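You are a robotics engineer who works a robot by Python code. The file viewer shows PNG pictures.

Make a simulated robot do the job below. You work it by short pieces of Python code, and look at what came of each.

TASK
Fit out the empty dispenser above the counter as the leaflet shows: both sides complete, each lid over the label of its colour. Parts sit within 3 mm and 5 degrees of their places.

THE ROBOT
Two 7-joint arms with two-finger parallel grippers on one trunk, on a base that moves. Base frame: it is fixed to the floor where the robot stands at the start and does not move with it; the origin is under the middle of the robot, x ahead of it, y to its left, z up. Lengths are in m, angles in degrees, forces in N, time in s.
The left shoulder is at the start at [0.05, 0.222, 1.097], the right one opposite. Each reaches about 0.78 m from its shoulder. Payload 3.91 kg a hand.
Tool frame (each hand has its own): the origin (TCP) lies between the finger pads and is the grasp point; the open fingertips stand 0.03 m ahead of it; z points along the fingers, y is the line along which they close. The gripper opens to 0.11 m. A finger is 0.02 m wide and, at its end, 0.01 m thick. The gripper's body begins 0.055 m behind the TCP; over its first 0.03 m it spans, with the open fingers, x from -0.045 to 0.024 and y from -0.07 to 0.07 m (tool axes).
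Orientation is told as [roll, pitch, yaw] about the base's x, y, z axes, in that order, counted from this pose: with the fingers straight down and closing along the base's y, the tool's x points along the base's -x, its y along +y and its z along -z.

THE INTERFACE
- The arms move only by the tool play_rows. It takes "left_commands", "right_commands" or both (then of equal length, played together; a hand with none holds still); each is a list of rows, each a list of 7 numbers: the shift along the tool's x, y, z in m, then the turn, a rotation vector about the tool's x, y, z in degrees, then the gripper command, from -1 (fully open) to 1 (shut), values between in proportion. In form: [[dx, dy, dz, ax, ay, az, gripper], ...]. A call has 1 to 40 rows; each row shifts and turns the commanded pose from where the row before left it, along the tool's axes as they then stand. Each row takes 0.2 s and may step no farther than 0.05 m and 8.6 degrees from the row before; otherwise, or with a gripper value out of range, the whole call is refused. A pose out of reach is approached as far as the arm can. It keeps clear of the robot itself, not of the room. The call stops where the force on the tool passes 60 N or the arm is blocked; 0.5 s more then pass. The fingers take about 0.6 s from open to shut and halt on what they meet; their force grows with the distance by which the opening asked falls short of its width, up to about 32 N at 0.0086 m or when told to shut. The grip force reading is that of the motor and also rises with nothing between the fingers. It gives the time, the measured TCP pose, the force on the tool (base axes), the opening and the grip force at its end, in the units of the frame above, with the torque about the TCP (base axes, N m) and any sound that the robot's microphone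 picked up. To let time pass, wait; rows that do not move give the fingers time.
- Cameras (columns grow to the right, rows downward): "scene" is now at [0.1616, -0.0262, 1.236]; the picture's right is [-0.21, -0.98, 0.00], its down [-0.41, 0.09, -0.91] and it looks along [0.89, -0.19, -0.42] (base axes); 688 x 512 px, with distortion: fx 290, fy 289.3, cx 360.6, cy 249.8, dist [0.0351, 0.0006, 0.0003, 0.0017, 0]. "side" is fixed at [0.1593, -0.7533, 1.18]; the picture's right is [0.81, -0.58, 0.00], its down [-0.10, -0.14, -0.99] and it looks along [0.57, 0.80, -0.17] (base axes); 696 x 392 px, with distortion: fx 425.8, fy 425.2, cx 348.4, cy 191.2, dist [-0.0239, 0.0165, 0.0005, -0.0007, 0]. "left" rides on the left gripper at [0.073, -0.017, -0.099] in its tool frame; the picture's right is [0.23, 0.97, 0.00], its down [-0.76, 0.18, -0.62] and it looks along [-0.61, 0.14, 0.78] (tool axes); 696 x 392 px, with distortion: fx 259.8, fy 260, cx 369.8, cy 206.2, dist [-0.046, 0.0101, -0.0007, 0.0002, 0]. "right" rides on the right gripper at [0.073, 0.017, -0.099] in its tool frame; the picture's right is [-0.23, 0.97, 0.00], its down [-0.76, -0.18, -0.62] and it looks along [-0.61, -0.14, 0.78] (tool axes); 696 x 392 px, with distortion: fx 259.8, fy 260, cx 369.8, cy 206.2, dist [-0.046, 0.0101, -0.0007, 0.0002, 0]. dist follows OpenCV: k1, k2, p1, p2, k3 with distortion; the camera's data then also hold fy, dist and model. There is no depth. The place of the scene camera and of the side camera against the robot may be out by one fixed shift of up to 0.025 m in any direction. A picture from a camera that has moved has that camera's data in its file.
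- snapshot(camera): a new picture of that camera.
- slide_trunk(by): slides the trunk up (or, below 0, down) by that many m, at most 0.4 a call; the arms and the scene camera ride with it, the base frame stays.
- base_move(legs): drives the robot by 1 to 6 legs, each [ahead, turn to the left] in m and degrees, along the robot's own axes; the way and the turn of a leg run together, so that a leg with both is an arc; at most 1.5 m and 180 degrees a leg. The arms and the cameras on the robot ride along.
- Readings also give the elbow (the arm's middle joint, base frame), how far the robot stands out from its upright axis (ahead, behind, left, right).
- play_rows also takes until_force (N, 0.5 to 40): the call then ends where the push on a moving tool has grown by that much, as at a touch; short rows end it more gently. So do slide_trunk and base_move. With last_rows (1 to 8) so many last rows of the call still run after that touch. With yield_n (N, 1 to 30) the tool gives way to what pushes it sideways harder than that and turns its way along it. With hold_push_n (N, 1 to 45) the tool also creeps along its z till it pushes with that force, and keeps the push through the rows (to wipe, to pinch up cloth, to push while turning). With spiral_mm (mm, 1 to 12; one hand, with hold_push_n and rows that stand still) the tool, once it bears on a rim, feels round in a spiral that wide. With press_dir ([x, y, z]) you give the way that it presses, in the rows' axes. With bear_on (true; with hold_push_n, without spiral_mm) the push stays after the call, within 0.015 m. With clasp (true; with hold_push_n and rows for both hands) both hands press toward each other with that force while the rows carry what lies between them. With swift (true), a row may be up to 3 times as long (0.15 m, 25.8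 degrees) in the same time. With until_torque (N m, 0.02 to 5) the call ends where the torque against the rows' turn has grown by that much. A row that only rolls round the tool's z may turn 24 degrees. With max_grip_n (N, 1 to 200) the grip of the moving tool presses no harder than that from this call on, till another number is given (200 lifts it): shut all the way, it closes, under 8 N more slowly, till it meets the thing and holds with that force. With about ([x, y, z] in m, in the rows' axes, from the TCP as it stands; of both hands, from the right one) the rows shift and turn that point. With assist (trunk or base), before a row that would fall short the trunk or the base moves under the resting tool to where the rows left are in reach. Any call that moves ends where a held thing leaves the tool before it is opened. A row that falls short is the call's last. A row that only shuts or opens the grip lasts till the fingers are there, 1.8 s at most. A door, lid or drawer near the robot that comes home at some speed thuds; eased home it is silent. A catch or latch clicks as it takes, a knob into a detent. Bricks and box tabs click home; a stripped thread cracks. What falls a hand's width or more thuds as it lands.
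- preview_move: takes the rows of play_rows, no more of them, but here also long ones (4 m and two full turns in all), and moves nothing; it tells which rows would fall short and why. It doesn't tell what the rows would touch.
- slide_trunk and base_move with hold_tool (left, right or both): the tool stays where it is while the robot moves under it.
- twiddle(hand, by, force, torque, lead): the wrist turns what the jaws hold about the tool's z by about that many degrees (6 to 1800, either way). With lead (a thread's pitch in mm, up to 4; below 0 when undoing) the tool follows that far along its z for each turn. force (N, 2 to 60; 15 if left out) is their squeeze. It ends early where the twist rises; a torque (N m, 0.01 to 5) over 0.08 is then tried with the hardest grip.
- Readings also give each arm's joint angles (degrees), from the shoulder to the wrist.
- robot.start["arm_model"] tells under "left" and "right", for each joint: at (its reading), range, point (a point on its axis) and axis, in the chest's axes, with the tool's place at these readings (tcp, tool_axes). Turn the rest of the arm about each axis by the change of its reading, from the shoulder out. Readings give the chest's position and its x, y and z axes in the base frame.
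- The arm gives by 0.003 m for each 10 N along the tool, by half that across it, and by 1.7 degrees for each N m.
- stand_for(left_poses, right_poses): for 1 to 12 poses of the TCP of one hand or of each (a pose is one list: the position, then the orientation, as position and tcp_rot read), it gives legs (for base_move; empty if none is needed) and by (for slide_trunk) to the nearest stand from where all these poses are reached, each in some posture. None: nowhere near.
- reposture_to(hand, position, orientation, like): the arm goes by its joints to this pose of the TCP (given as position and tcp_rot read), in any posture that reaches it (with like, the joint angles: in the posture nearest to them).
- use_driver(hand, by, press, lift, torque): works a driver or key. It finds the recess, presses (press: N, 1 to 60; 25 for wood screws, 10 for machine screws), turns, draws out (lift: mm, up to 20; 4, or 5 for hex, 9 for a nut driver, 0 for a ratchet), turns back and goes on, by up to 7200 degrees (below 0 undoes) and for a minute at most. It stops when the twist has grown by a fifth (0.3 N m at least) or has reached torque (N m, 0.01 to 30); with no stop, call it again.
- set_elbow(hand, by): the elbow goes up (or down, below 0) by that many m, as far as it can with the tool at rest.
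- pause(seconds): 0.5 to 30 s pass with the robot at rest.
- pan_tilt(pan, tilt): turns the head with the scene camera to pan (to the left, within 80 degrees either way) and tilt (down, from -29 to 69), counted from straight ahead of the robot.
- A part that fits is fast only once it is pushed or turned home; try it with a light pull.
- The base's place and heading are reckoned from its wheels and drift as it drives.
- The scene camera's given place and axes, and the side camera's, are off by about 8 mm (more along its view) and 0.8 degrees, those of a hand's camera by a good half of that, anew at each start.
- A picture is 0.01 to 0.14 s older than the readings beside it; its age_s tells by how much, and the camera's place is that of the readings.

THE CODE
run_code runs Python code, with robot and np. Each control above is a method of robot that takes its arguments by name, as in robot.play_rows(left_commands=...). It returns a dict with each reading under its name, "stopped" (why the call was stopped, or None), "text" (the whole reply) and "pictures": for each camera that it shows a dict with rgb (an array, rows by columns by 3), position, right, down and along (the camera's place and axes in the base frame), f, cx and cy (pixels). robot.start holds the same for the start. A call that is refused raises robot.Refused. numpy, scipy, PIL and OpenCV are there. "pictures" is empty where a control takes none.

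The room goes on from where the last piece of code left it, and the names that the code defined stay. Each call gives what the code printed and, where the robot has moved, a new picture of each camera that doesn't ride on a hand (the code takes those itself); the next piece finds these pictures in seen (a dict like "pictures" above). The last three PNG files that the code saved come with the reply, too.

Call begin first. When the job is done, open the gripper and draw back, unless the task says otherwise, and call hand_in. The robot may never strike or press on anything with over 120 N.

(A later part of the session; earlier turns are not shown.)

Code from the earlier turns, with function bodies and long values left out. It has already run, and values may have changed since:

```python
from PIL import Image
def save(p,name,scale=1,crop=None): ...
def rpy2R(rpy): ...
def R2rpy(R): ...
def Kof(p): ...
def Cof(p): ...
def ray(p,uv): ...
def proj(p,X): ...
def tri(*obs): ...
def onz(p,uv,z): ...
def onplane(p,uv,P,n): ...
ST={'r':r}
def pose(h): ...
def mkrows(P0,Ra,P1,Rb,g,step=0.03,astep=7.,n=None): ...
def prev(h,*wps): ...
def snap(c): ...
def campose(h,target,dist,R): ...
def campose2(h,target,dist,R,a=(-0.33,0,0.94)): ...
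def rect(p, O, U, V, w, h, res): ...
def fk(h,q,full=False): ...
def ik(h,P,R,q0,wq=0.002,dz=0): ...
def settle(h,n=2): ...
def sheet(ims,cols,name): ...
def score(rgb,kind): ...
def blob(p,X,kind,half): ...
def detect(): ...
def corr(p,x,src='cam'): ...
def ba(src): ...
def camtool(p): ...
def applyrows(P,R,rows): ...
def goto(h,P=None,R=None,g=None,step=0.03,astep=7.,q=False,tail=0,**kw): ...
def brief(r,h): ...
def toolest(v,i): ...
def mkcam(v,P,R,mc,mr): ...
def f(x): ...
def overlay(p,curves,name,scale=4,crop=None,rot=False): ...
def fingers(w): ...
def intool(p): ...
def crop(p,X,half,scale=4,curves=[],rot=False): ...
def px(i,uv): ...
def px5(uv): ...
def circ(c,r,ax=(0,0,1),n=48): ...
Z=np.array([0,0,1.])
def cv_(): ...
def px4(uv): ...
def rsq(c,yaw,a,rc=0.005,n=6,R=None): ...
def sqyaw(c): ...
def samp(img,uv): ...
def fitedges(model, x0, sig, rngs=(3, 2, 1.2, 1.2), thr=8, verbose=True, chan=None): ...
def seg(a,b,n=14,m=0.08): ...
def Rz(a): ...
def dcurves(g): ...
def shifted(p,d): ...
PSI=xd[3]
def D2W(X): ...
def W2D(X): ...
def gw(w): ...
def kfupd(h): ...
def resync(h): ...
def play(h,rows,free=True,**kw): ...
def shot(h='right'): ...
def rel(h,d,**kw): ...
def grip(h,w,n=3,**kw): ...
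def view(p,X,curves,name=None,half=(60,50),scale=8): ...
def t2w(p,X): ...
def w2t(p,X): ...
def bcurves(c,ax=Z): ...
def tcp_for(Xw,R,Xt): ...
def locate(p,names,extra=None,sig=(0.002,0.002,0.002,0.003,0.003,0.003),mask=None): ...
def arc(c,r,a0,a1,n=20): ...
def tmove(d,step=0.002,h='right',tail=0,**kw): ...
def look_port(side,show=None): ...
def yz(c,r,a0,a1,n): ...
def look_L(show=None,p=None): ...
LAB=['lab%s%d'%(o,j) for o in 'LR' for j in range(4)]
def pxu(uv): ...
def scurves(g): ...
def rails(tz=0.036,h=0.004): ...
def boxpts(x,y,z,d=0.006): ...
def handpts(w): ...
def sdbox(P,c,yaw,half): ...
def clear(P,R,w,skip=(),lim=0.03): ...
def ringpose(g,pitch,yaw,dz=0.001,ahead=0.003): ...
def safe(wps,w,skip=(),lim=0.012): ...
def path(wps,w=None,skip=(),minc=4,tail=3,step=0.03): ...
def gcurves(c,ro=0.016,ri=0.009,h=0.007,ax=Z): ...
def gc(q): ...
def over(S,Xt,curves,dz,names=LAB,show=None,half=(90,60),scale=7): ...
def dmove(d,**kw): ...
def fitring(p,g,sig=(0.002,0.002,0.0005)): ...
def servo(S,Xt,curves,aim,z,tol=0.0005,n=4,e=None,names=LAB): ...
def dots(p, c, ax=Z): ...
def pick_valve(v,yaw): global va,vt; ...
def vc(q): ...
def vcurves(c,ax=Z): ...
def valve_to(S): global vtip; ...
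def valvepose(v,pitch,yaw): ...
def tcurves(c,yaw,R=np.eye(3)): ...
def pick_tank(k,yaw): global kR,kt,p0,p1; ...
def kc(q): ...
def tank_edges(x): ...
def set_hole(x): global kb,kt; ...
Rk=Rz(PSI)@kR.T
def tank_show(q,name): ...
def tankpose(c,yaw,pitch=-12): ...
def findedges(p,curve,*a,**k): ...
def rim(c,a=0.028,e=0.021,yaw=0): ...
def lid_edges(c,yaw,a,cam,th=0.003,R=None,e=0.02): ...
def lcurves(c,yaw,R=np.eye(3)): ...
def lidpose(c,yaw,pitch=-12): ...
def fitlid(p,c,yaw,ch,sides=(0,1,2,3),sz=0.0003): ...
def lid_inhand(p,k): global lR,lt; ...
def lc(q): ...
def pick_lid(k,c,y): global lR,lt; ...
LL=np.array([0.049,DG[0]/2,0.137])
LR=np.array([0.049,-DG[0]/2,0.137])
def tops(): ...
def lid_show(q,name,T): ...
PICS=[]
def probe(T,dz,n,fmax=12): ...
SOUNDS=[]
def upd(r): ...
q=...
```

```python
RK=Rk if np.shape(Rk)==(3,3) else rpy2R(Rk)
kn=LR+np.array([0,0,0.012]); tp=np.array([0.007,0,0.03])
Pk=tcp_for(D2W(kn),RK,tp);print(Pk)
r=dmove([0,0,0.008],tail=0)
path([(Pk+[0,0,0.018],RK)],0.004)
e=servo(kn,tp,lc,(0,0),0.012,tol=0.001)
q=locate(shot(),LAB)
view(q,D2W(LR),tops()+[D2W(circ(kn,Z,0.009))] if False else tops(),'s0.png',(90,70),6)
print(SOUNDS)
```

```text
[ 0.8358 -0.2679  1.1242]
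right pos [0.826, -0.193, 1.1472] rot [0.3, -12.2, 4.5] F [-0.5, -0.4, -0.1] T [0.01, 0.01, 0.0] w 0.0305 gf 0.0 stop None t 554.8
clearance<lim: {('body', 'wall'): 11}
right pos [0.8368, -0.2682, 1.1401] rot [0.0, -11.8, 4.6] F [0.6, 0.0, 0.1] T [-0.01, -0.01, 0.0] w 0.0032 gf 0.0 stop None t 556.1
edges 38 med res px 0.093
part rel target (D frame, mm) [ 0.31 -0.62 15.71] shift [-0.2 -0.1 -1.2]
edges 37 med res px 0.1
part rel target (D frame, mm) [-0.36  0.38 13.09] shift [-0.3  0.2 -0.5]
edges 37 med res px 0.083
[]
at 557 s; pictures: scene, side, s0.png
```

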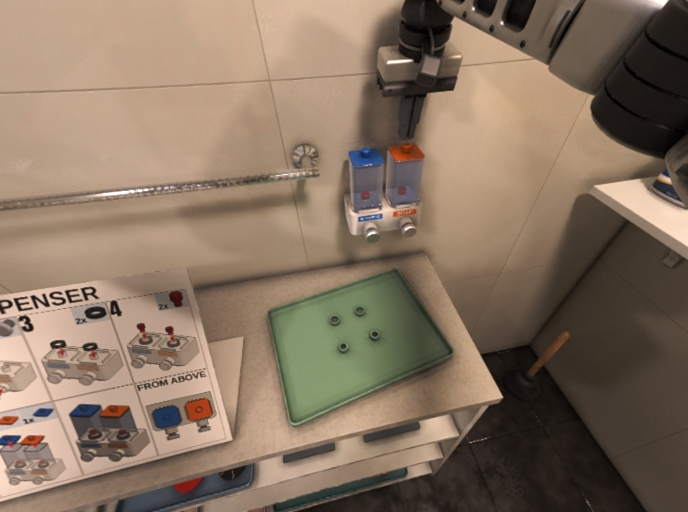

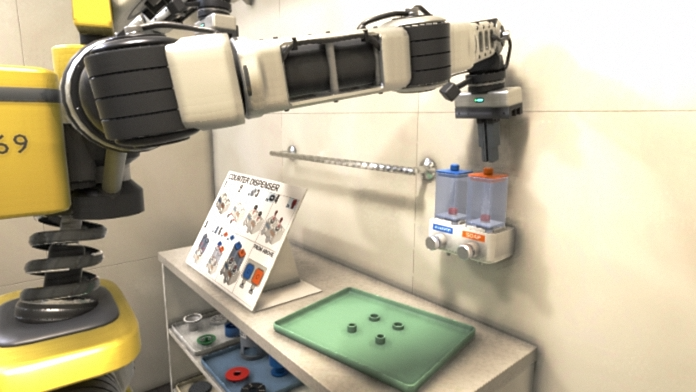

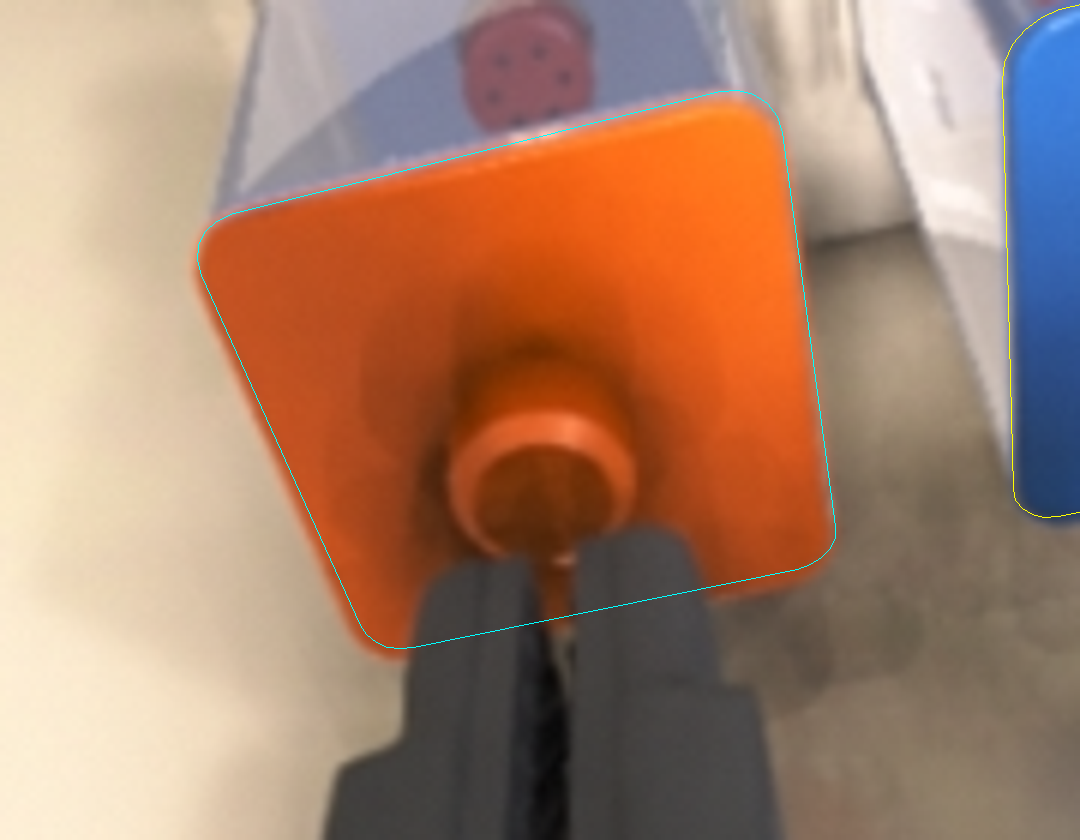

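```python
r=dmove([0,0,-0.009],step=0.003,tail=2,q=True,until_force=3)
print(r['right_position'],r['right_wrist_force'],r['stopped'])
n=0
for i in range(14):
    r=dmove([0,0,-0.001],step=0.001,tail=2,q=True,free=False);n+=1
    print(r['right_position'],r['right_wrist_force'])
    if r['right_wrist_force'][2]>10.5: break
r=dmove([0,0,0.010],step=0.001,tail=1,free=False)
r=dmove([0,0,0.012],step=0.004,tail=2,free=False);resync('right')
q=locate(shot(),LAB)
view(q,D2W(LR),tops(),'s0.png',(90,70),6)
print(SOUNDS)
```

```text
[0.8359, -0.2673, 1.1286] [0.6, 0.6, 0.6] None
[0.8369, -0.2666, 1.1288] [0.2, -0.1, -0.8]
[0.8363, -0.2667, 1.1272] [0.5, -0.1, 1.2]
[0.8363, -0.2667, 1.1271] [0.7, -0.4, 2.6]
[0.8362, -0.2667, 1.1271] [1.3, -0.8, 4.0]
[0.8362, -0.2666, 1.127] [2.0, -0.2, 5.3]
[0.8361, -0.2666, 1.1269] [1.2, -0.1, 7.6]
[0.8361, -0.2667, 1.1269] [2.5, 1.2, 8.4]
[0.836, -0.2667, 1.1269] [1.7, 0.7, 10.2]
[0.836, -0.2667, 1.1269] [2.3, -0.6, 11.7]
right pos [0.8378, -0.2681, 1.1295] rot [-0.1, -11.7, 4.6] F [0.2, 0.4, -0.8] T [0.02, 0.0, 0.02] w 0.0032 gf 0.1 stop None t 567.2
right pos [0.836, -0.2665, 1.1401] rot [0.0, -11.8, 4.5] F [-0.3, -0.2, -1.0] T [-0.01, 0.03, -0.01] w 0.0032 gf 0.1 stop None t 568.5
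edges 37 med res px 0.101
[]
at 569 s; pictures: scene, side, s0.png
```

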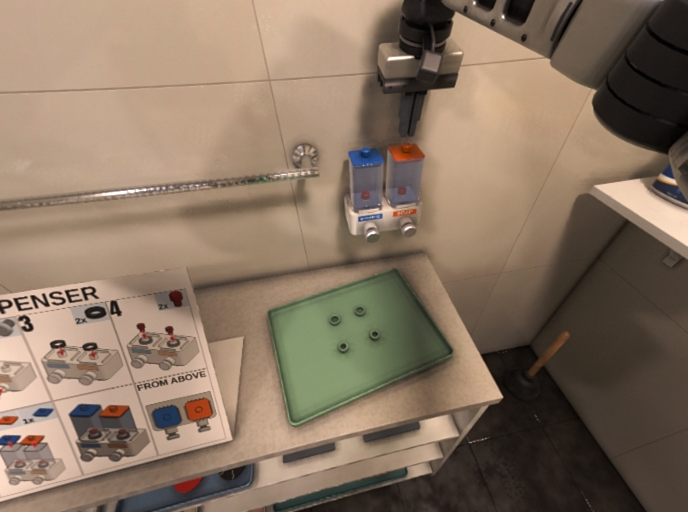

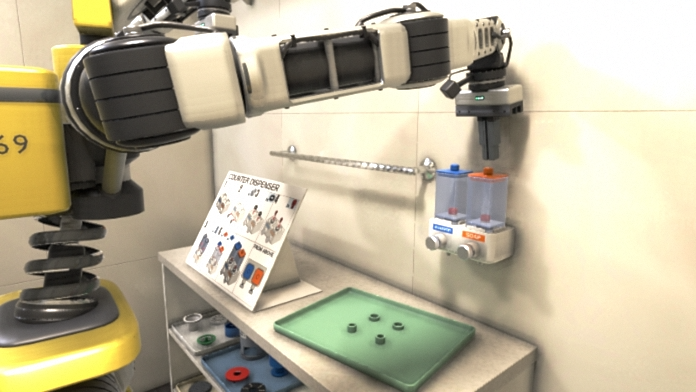

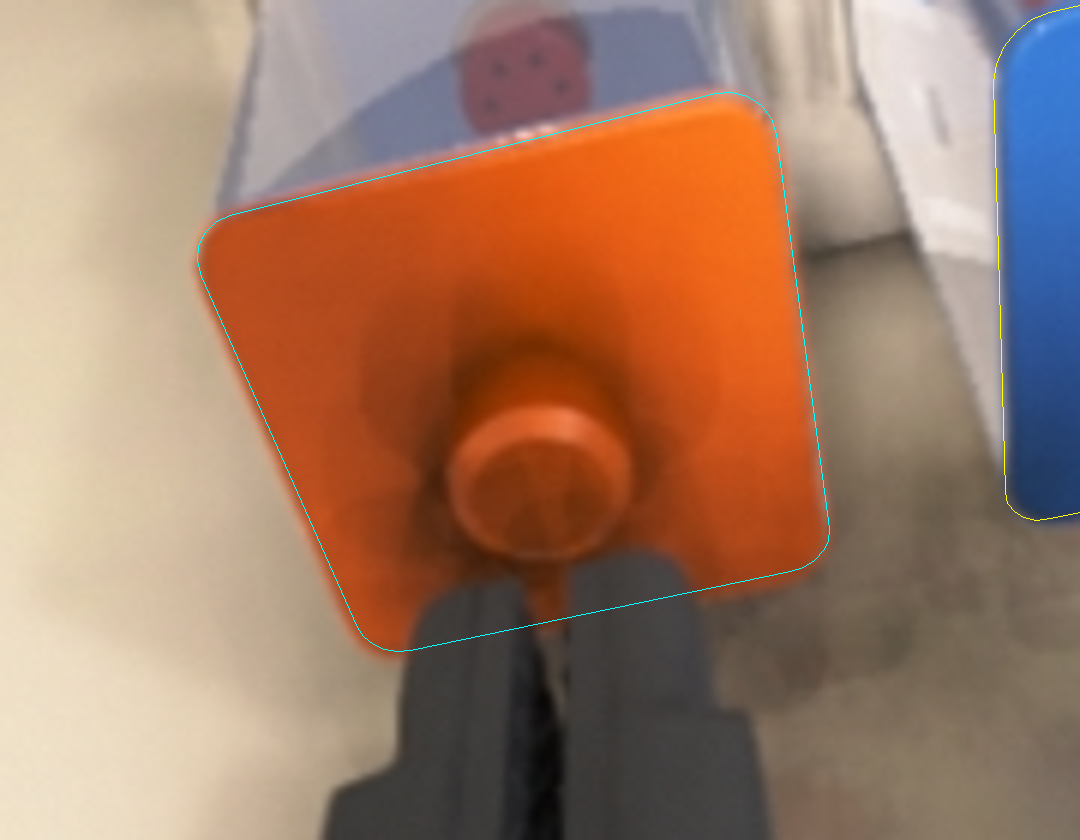

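```python
path([([0.75,-0.245,1.15],RK)],0.03,tail=0)
path([([0.69,-0.24,1.06],[0,-55,PSI])],0.11)
p=shot();q=locate(p,LAB)
u=np.round(proj(q,D2W([0.03,0,0.06]))[0]).astype(int)
im=Image.fromarray(p['rgb']).crop((u[0]-110,u[1]-115,u[0]+110,u[1]+105)).rotate(180).resize((1100,1100),Image.BICUBIC);im.save('s0.png')
path([([0.60,-0.30,1.15],[0,-30,PSI])],0.11)
r=robot.pause(seconds=2.0);upd(r);brief(r,'right')
for nm,box,fn in(('scene',(320,120,450,260),'s1.png'),('side',(405,145,535,285),'s2.png')):
    s_=robot.snapshot(camera=nm)['pictures'][nm]['rgb']
    Image.fromarray(s_).crop(box).resize((780,840),Image.BICUBIC).save(fn)
print(SOUNDS)
```

```text
clearance<lim: {}
right pos [0.7496, -0.2477, 1.1521] rot [0.2, -12.3, 4.6] F [-0.5, 0.0, -0.3] T [-0.02, -0.03, 0.0] w 0.0299 gf 0.0 stop None t 569.6
clearance<lim: {}
right pos [0.6897, -0.2397, 1.0611] rot [0.3, -54.8, 4.1] F [-0.5, 0.3, 0.3] T [-0.02, 0.03, 0.0] w 0.1098 gf 0.2 stop None t 571.6
edges 76 med res px 0.047
clearance<lim: {}
right pos [0.5978, -0.2992, 1.1511] rot [0.2, -30.1, 4.6] F [-0.8, 0.3, 0.2] T [-0.02, -0.02, 0.01] w 0.1098 gf 0.0 stop None t 573.3
right pos [0.5981, -0.2991, 1.151] rot [0.2, -30.1, 4.6] F [0.6, -0.5, 0.3] T [0.01, 0.0, -0.01] w 0.1098 gf 0.0 stop None t 575.3
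[]
at 575 s; pictures: scene, side, s0.png, s1.png, s2.png
```

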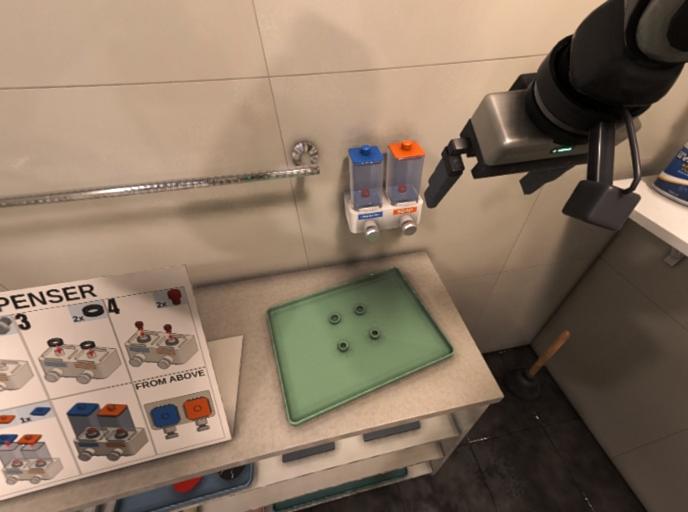

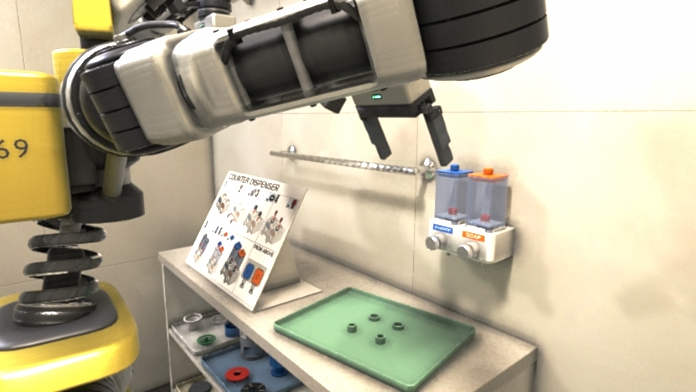

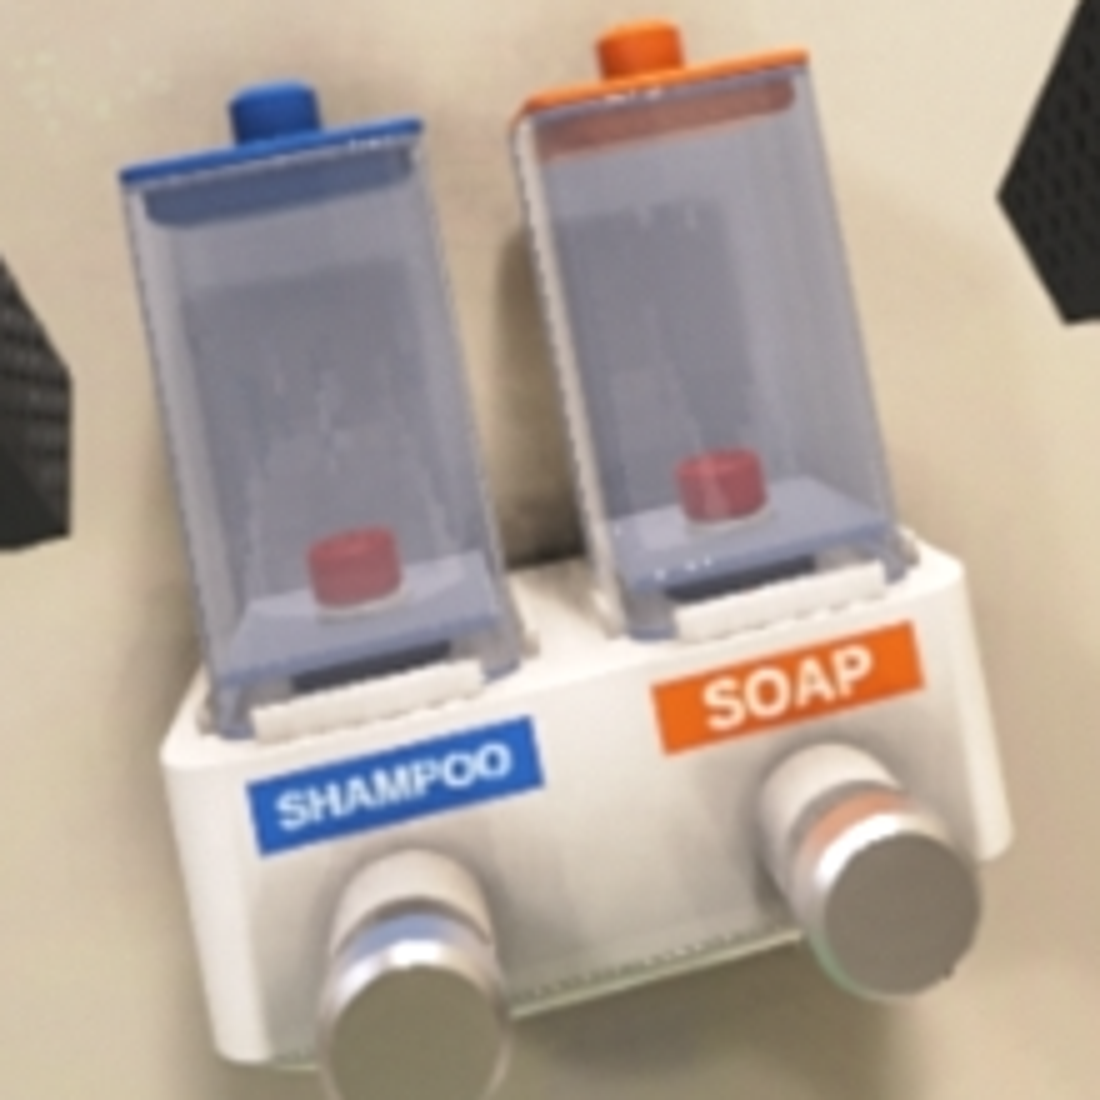

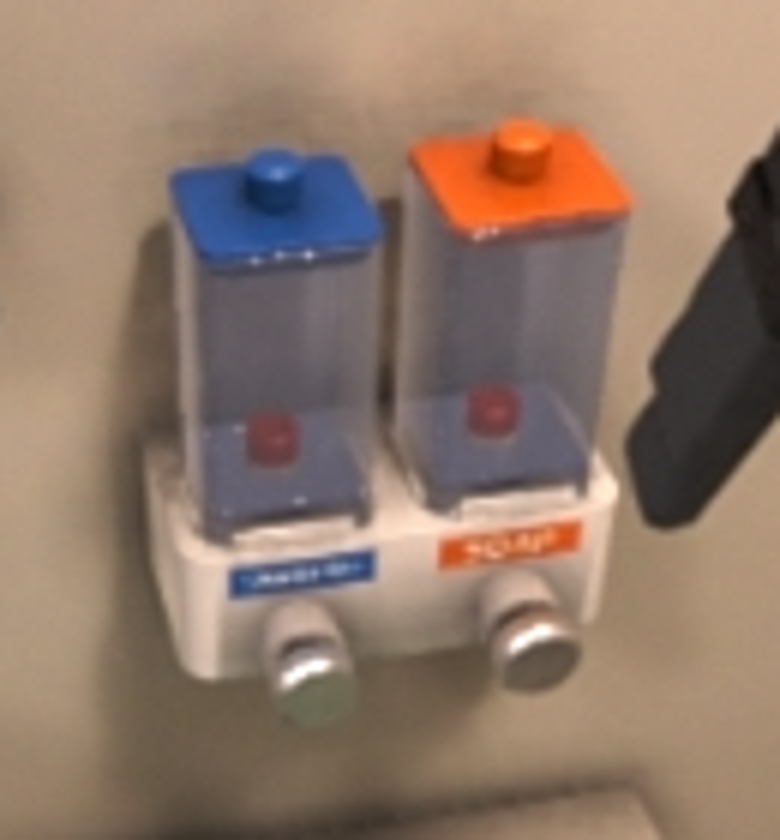

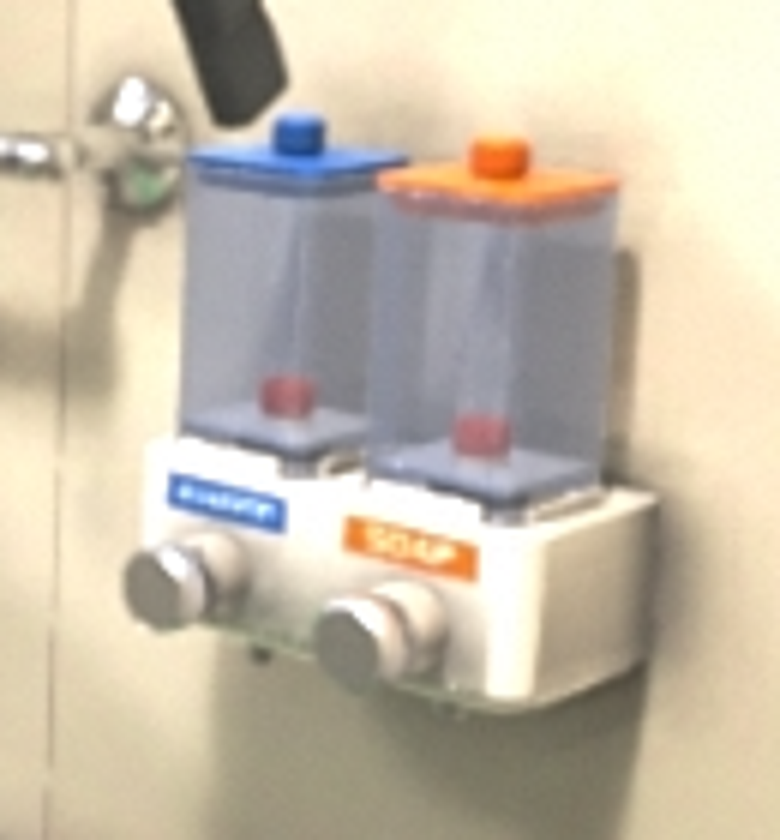

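Request:
hand_in()

```text
Handed in.
```

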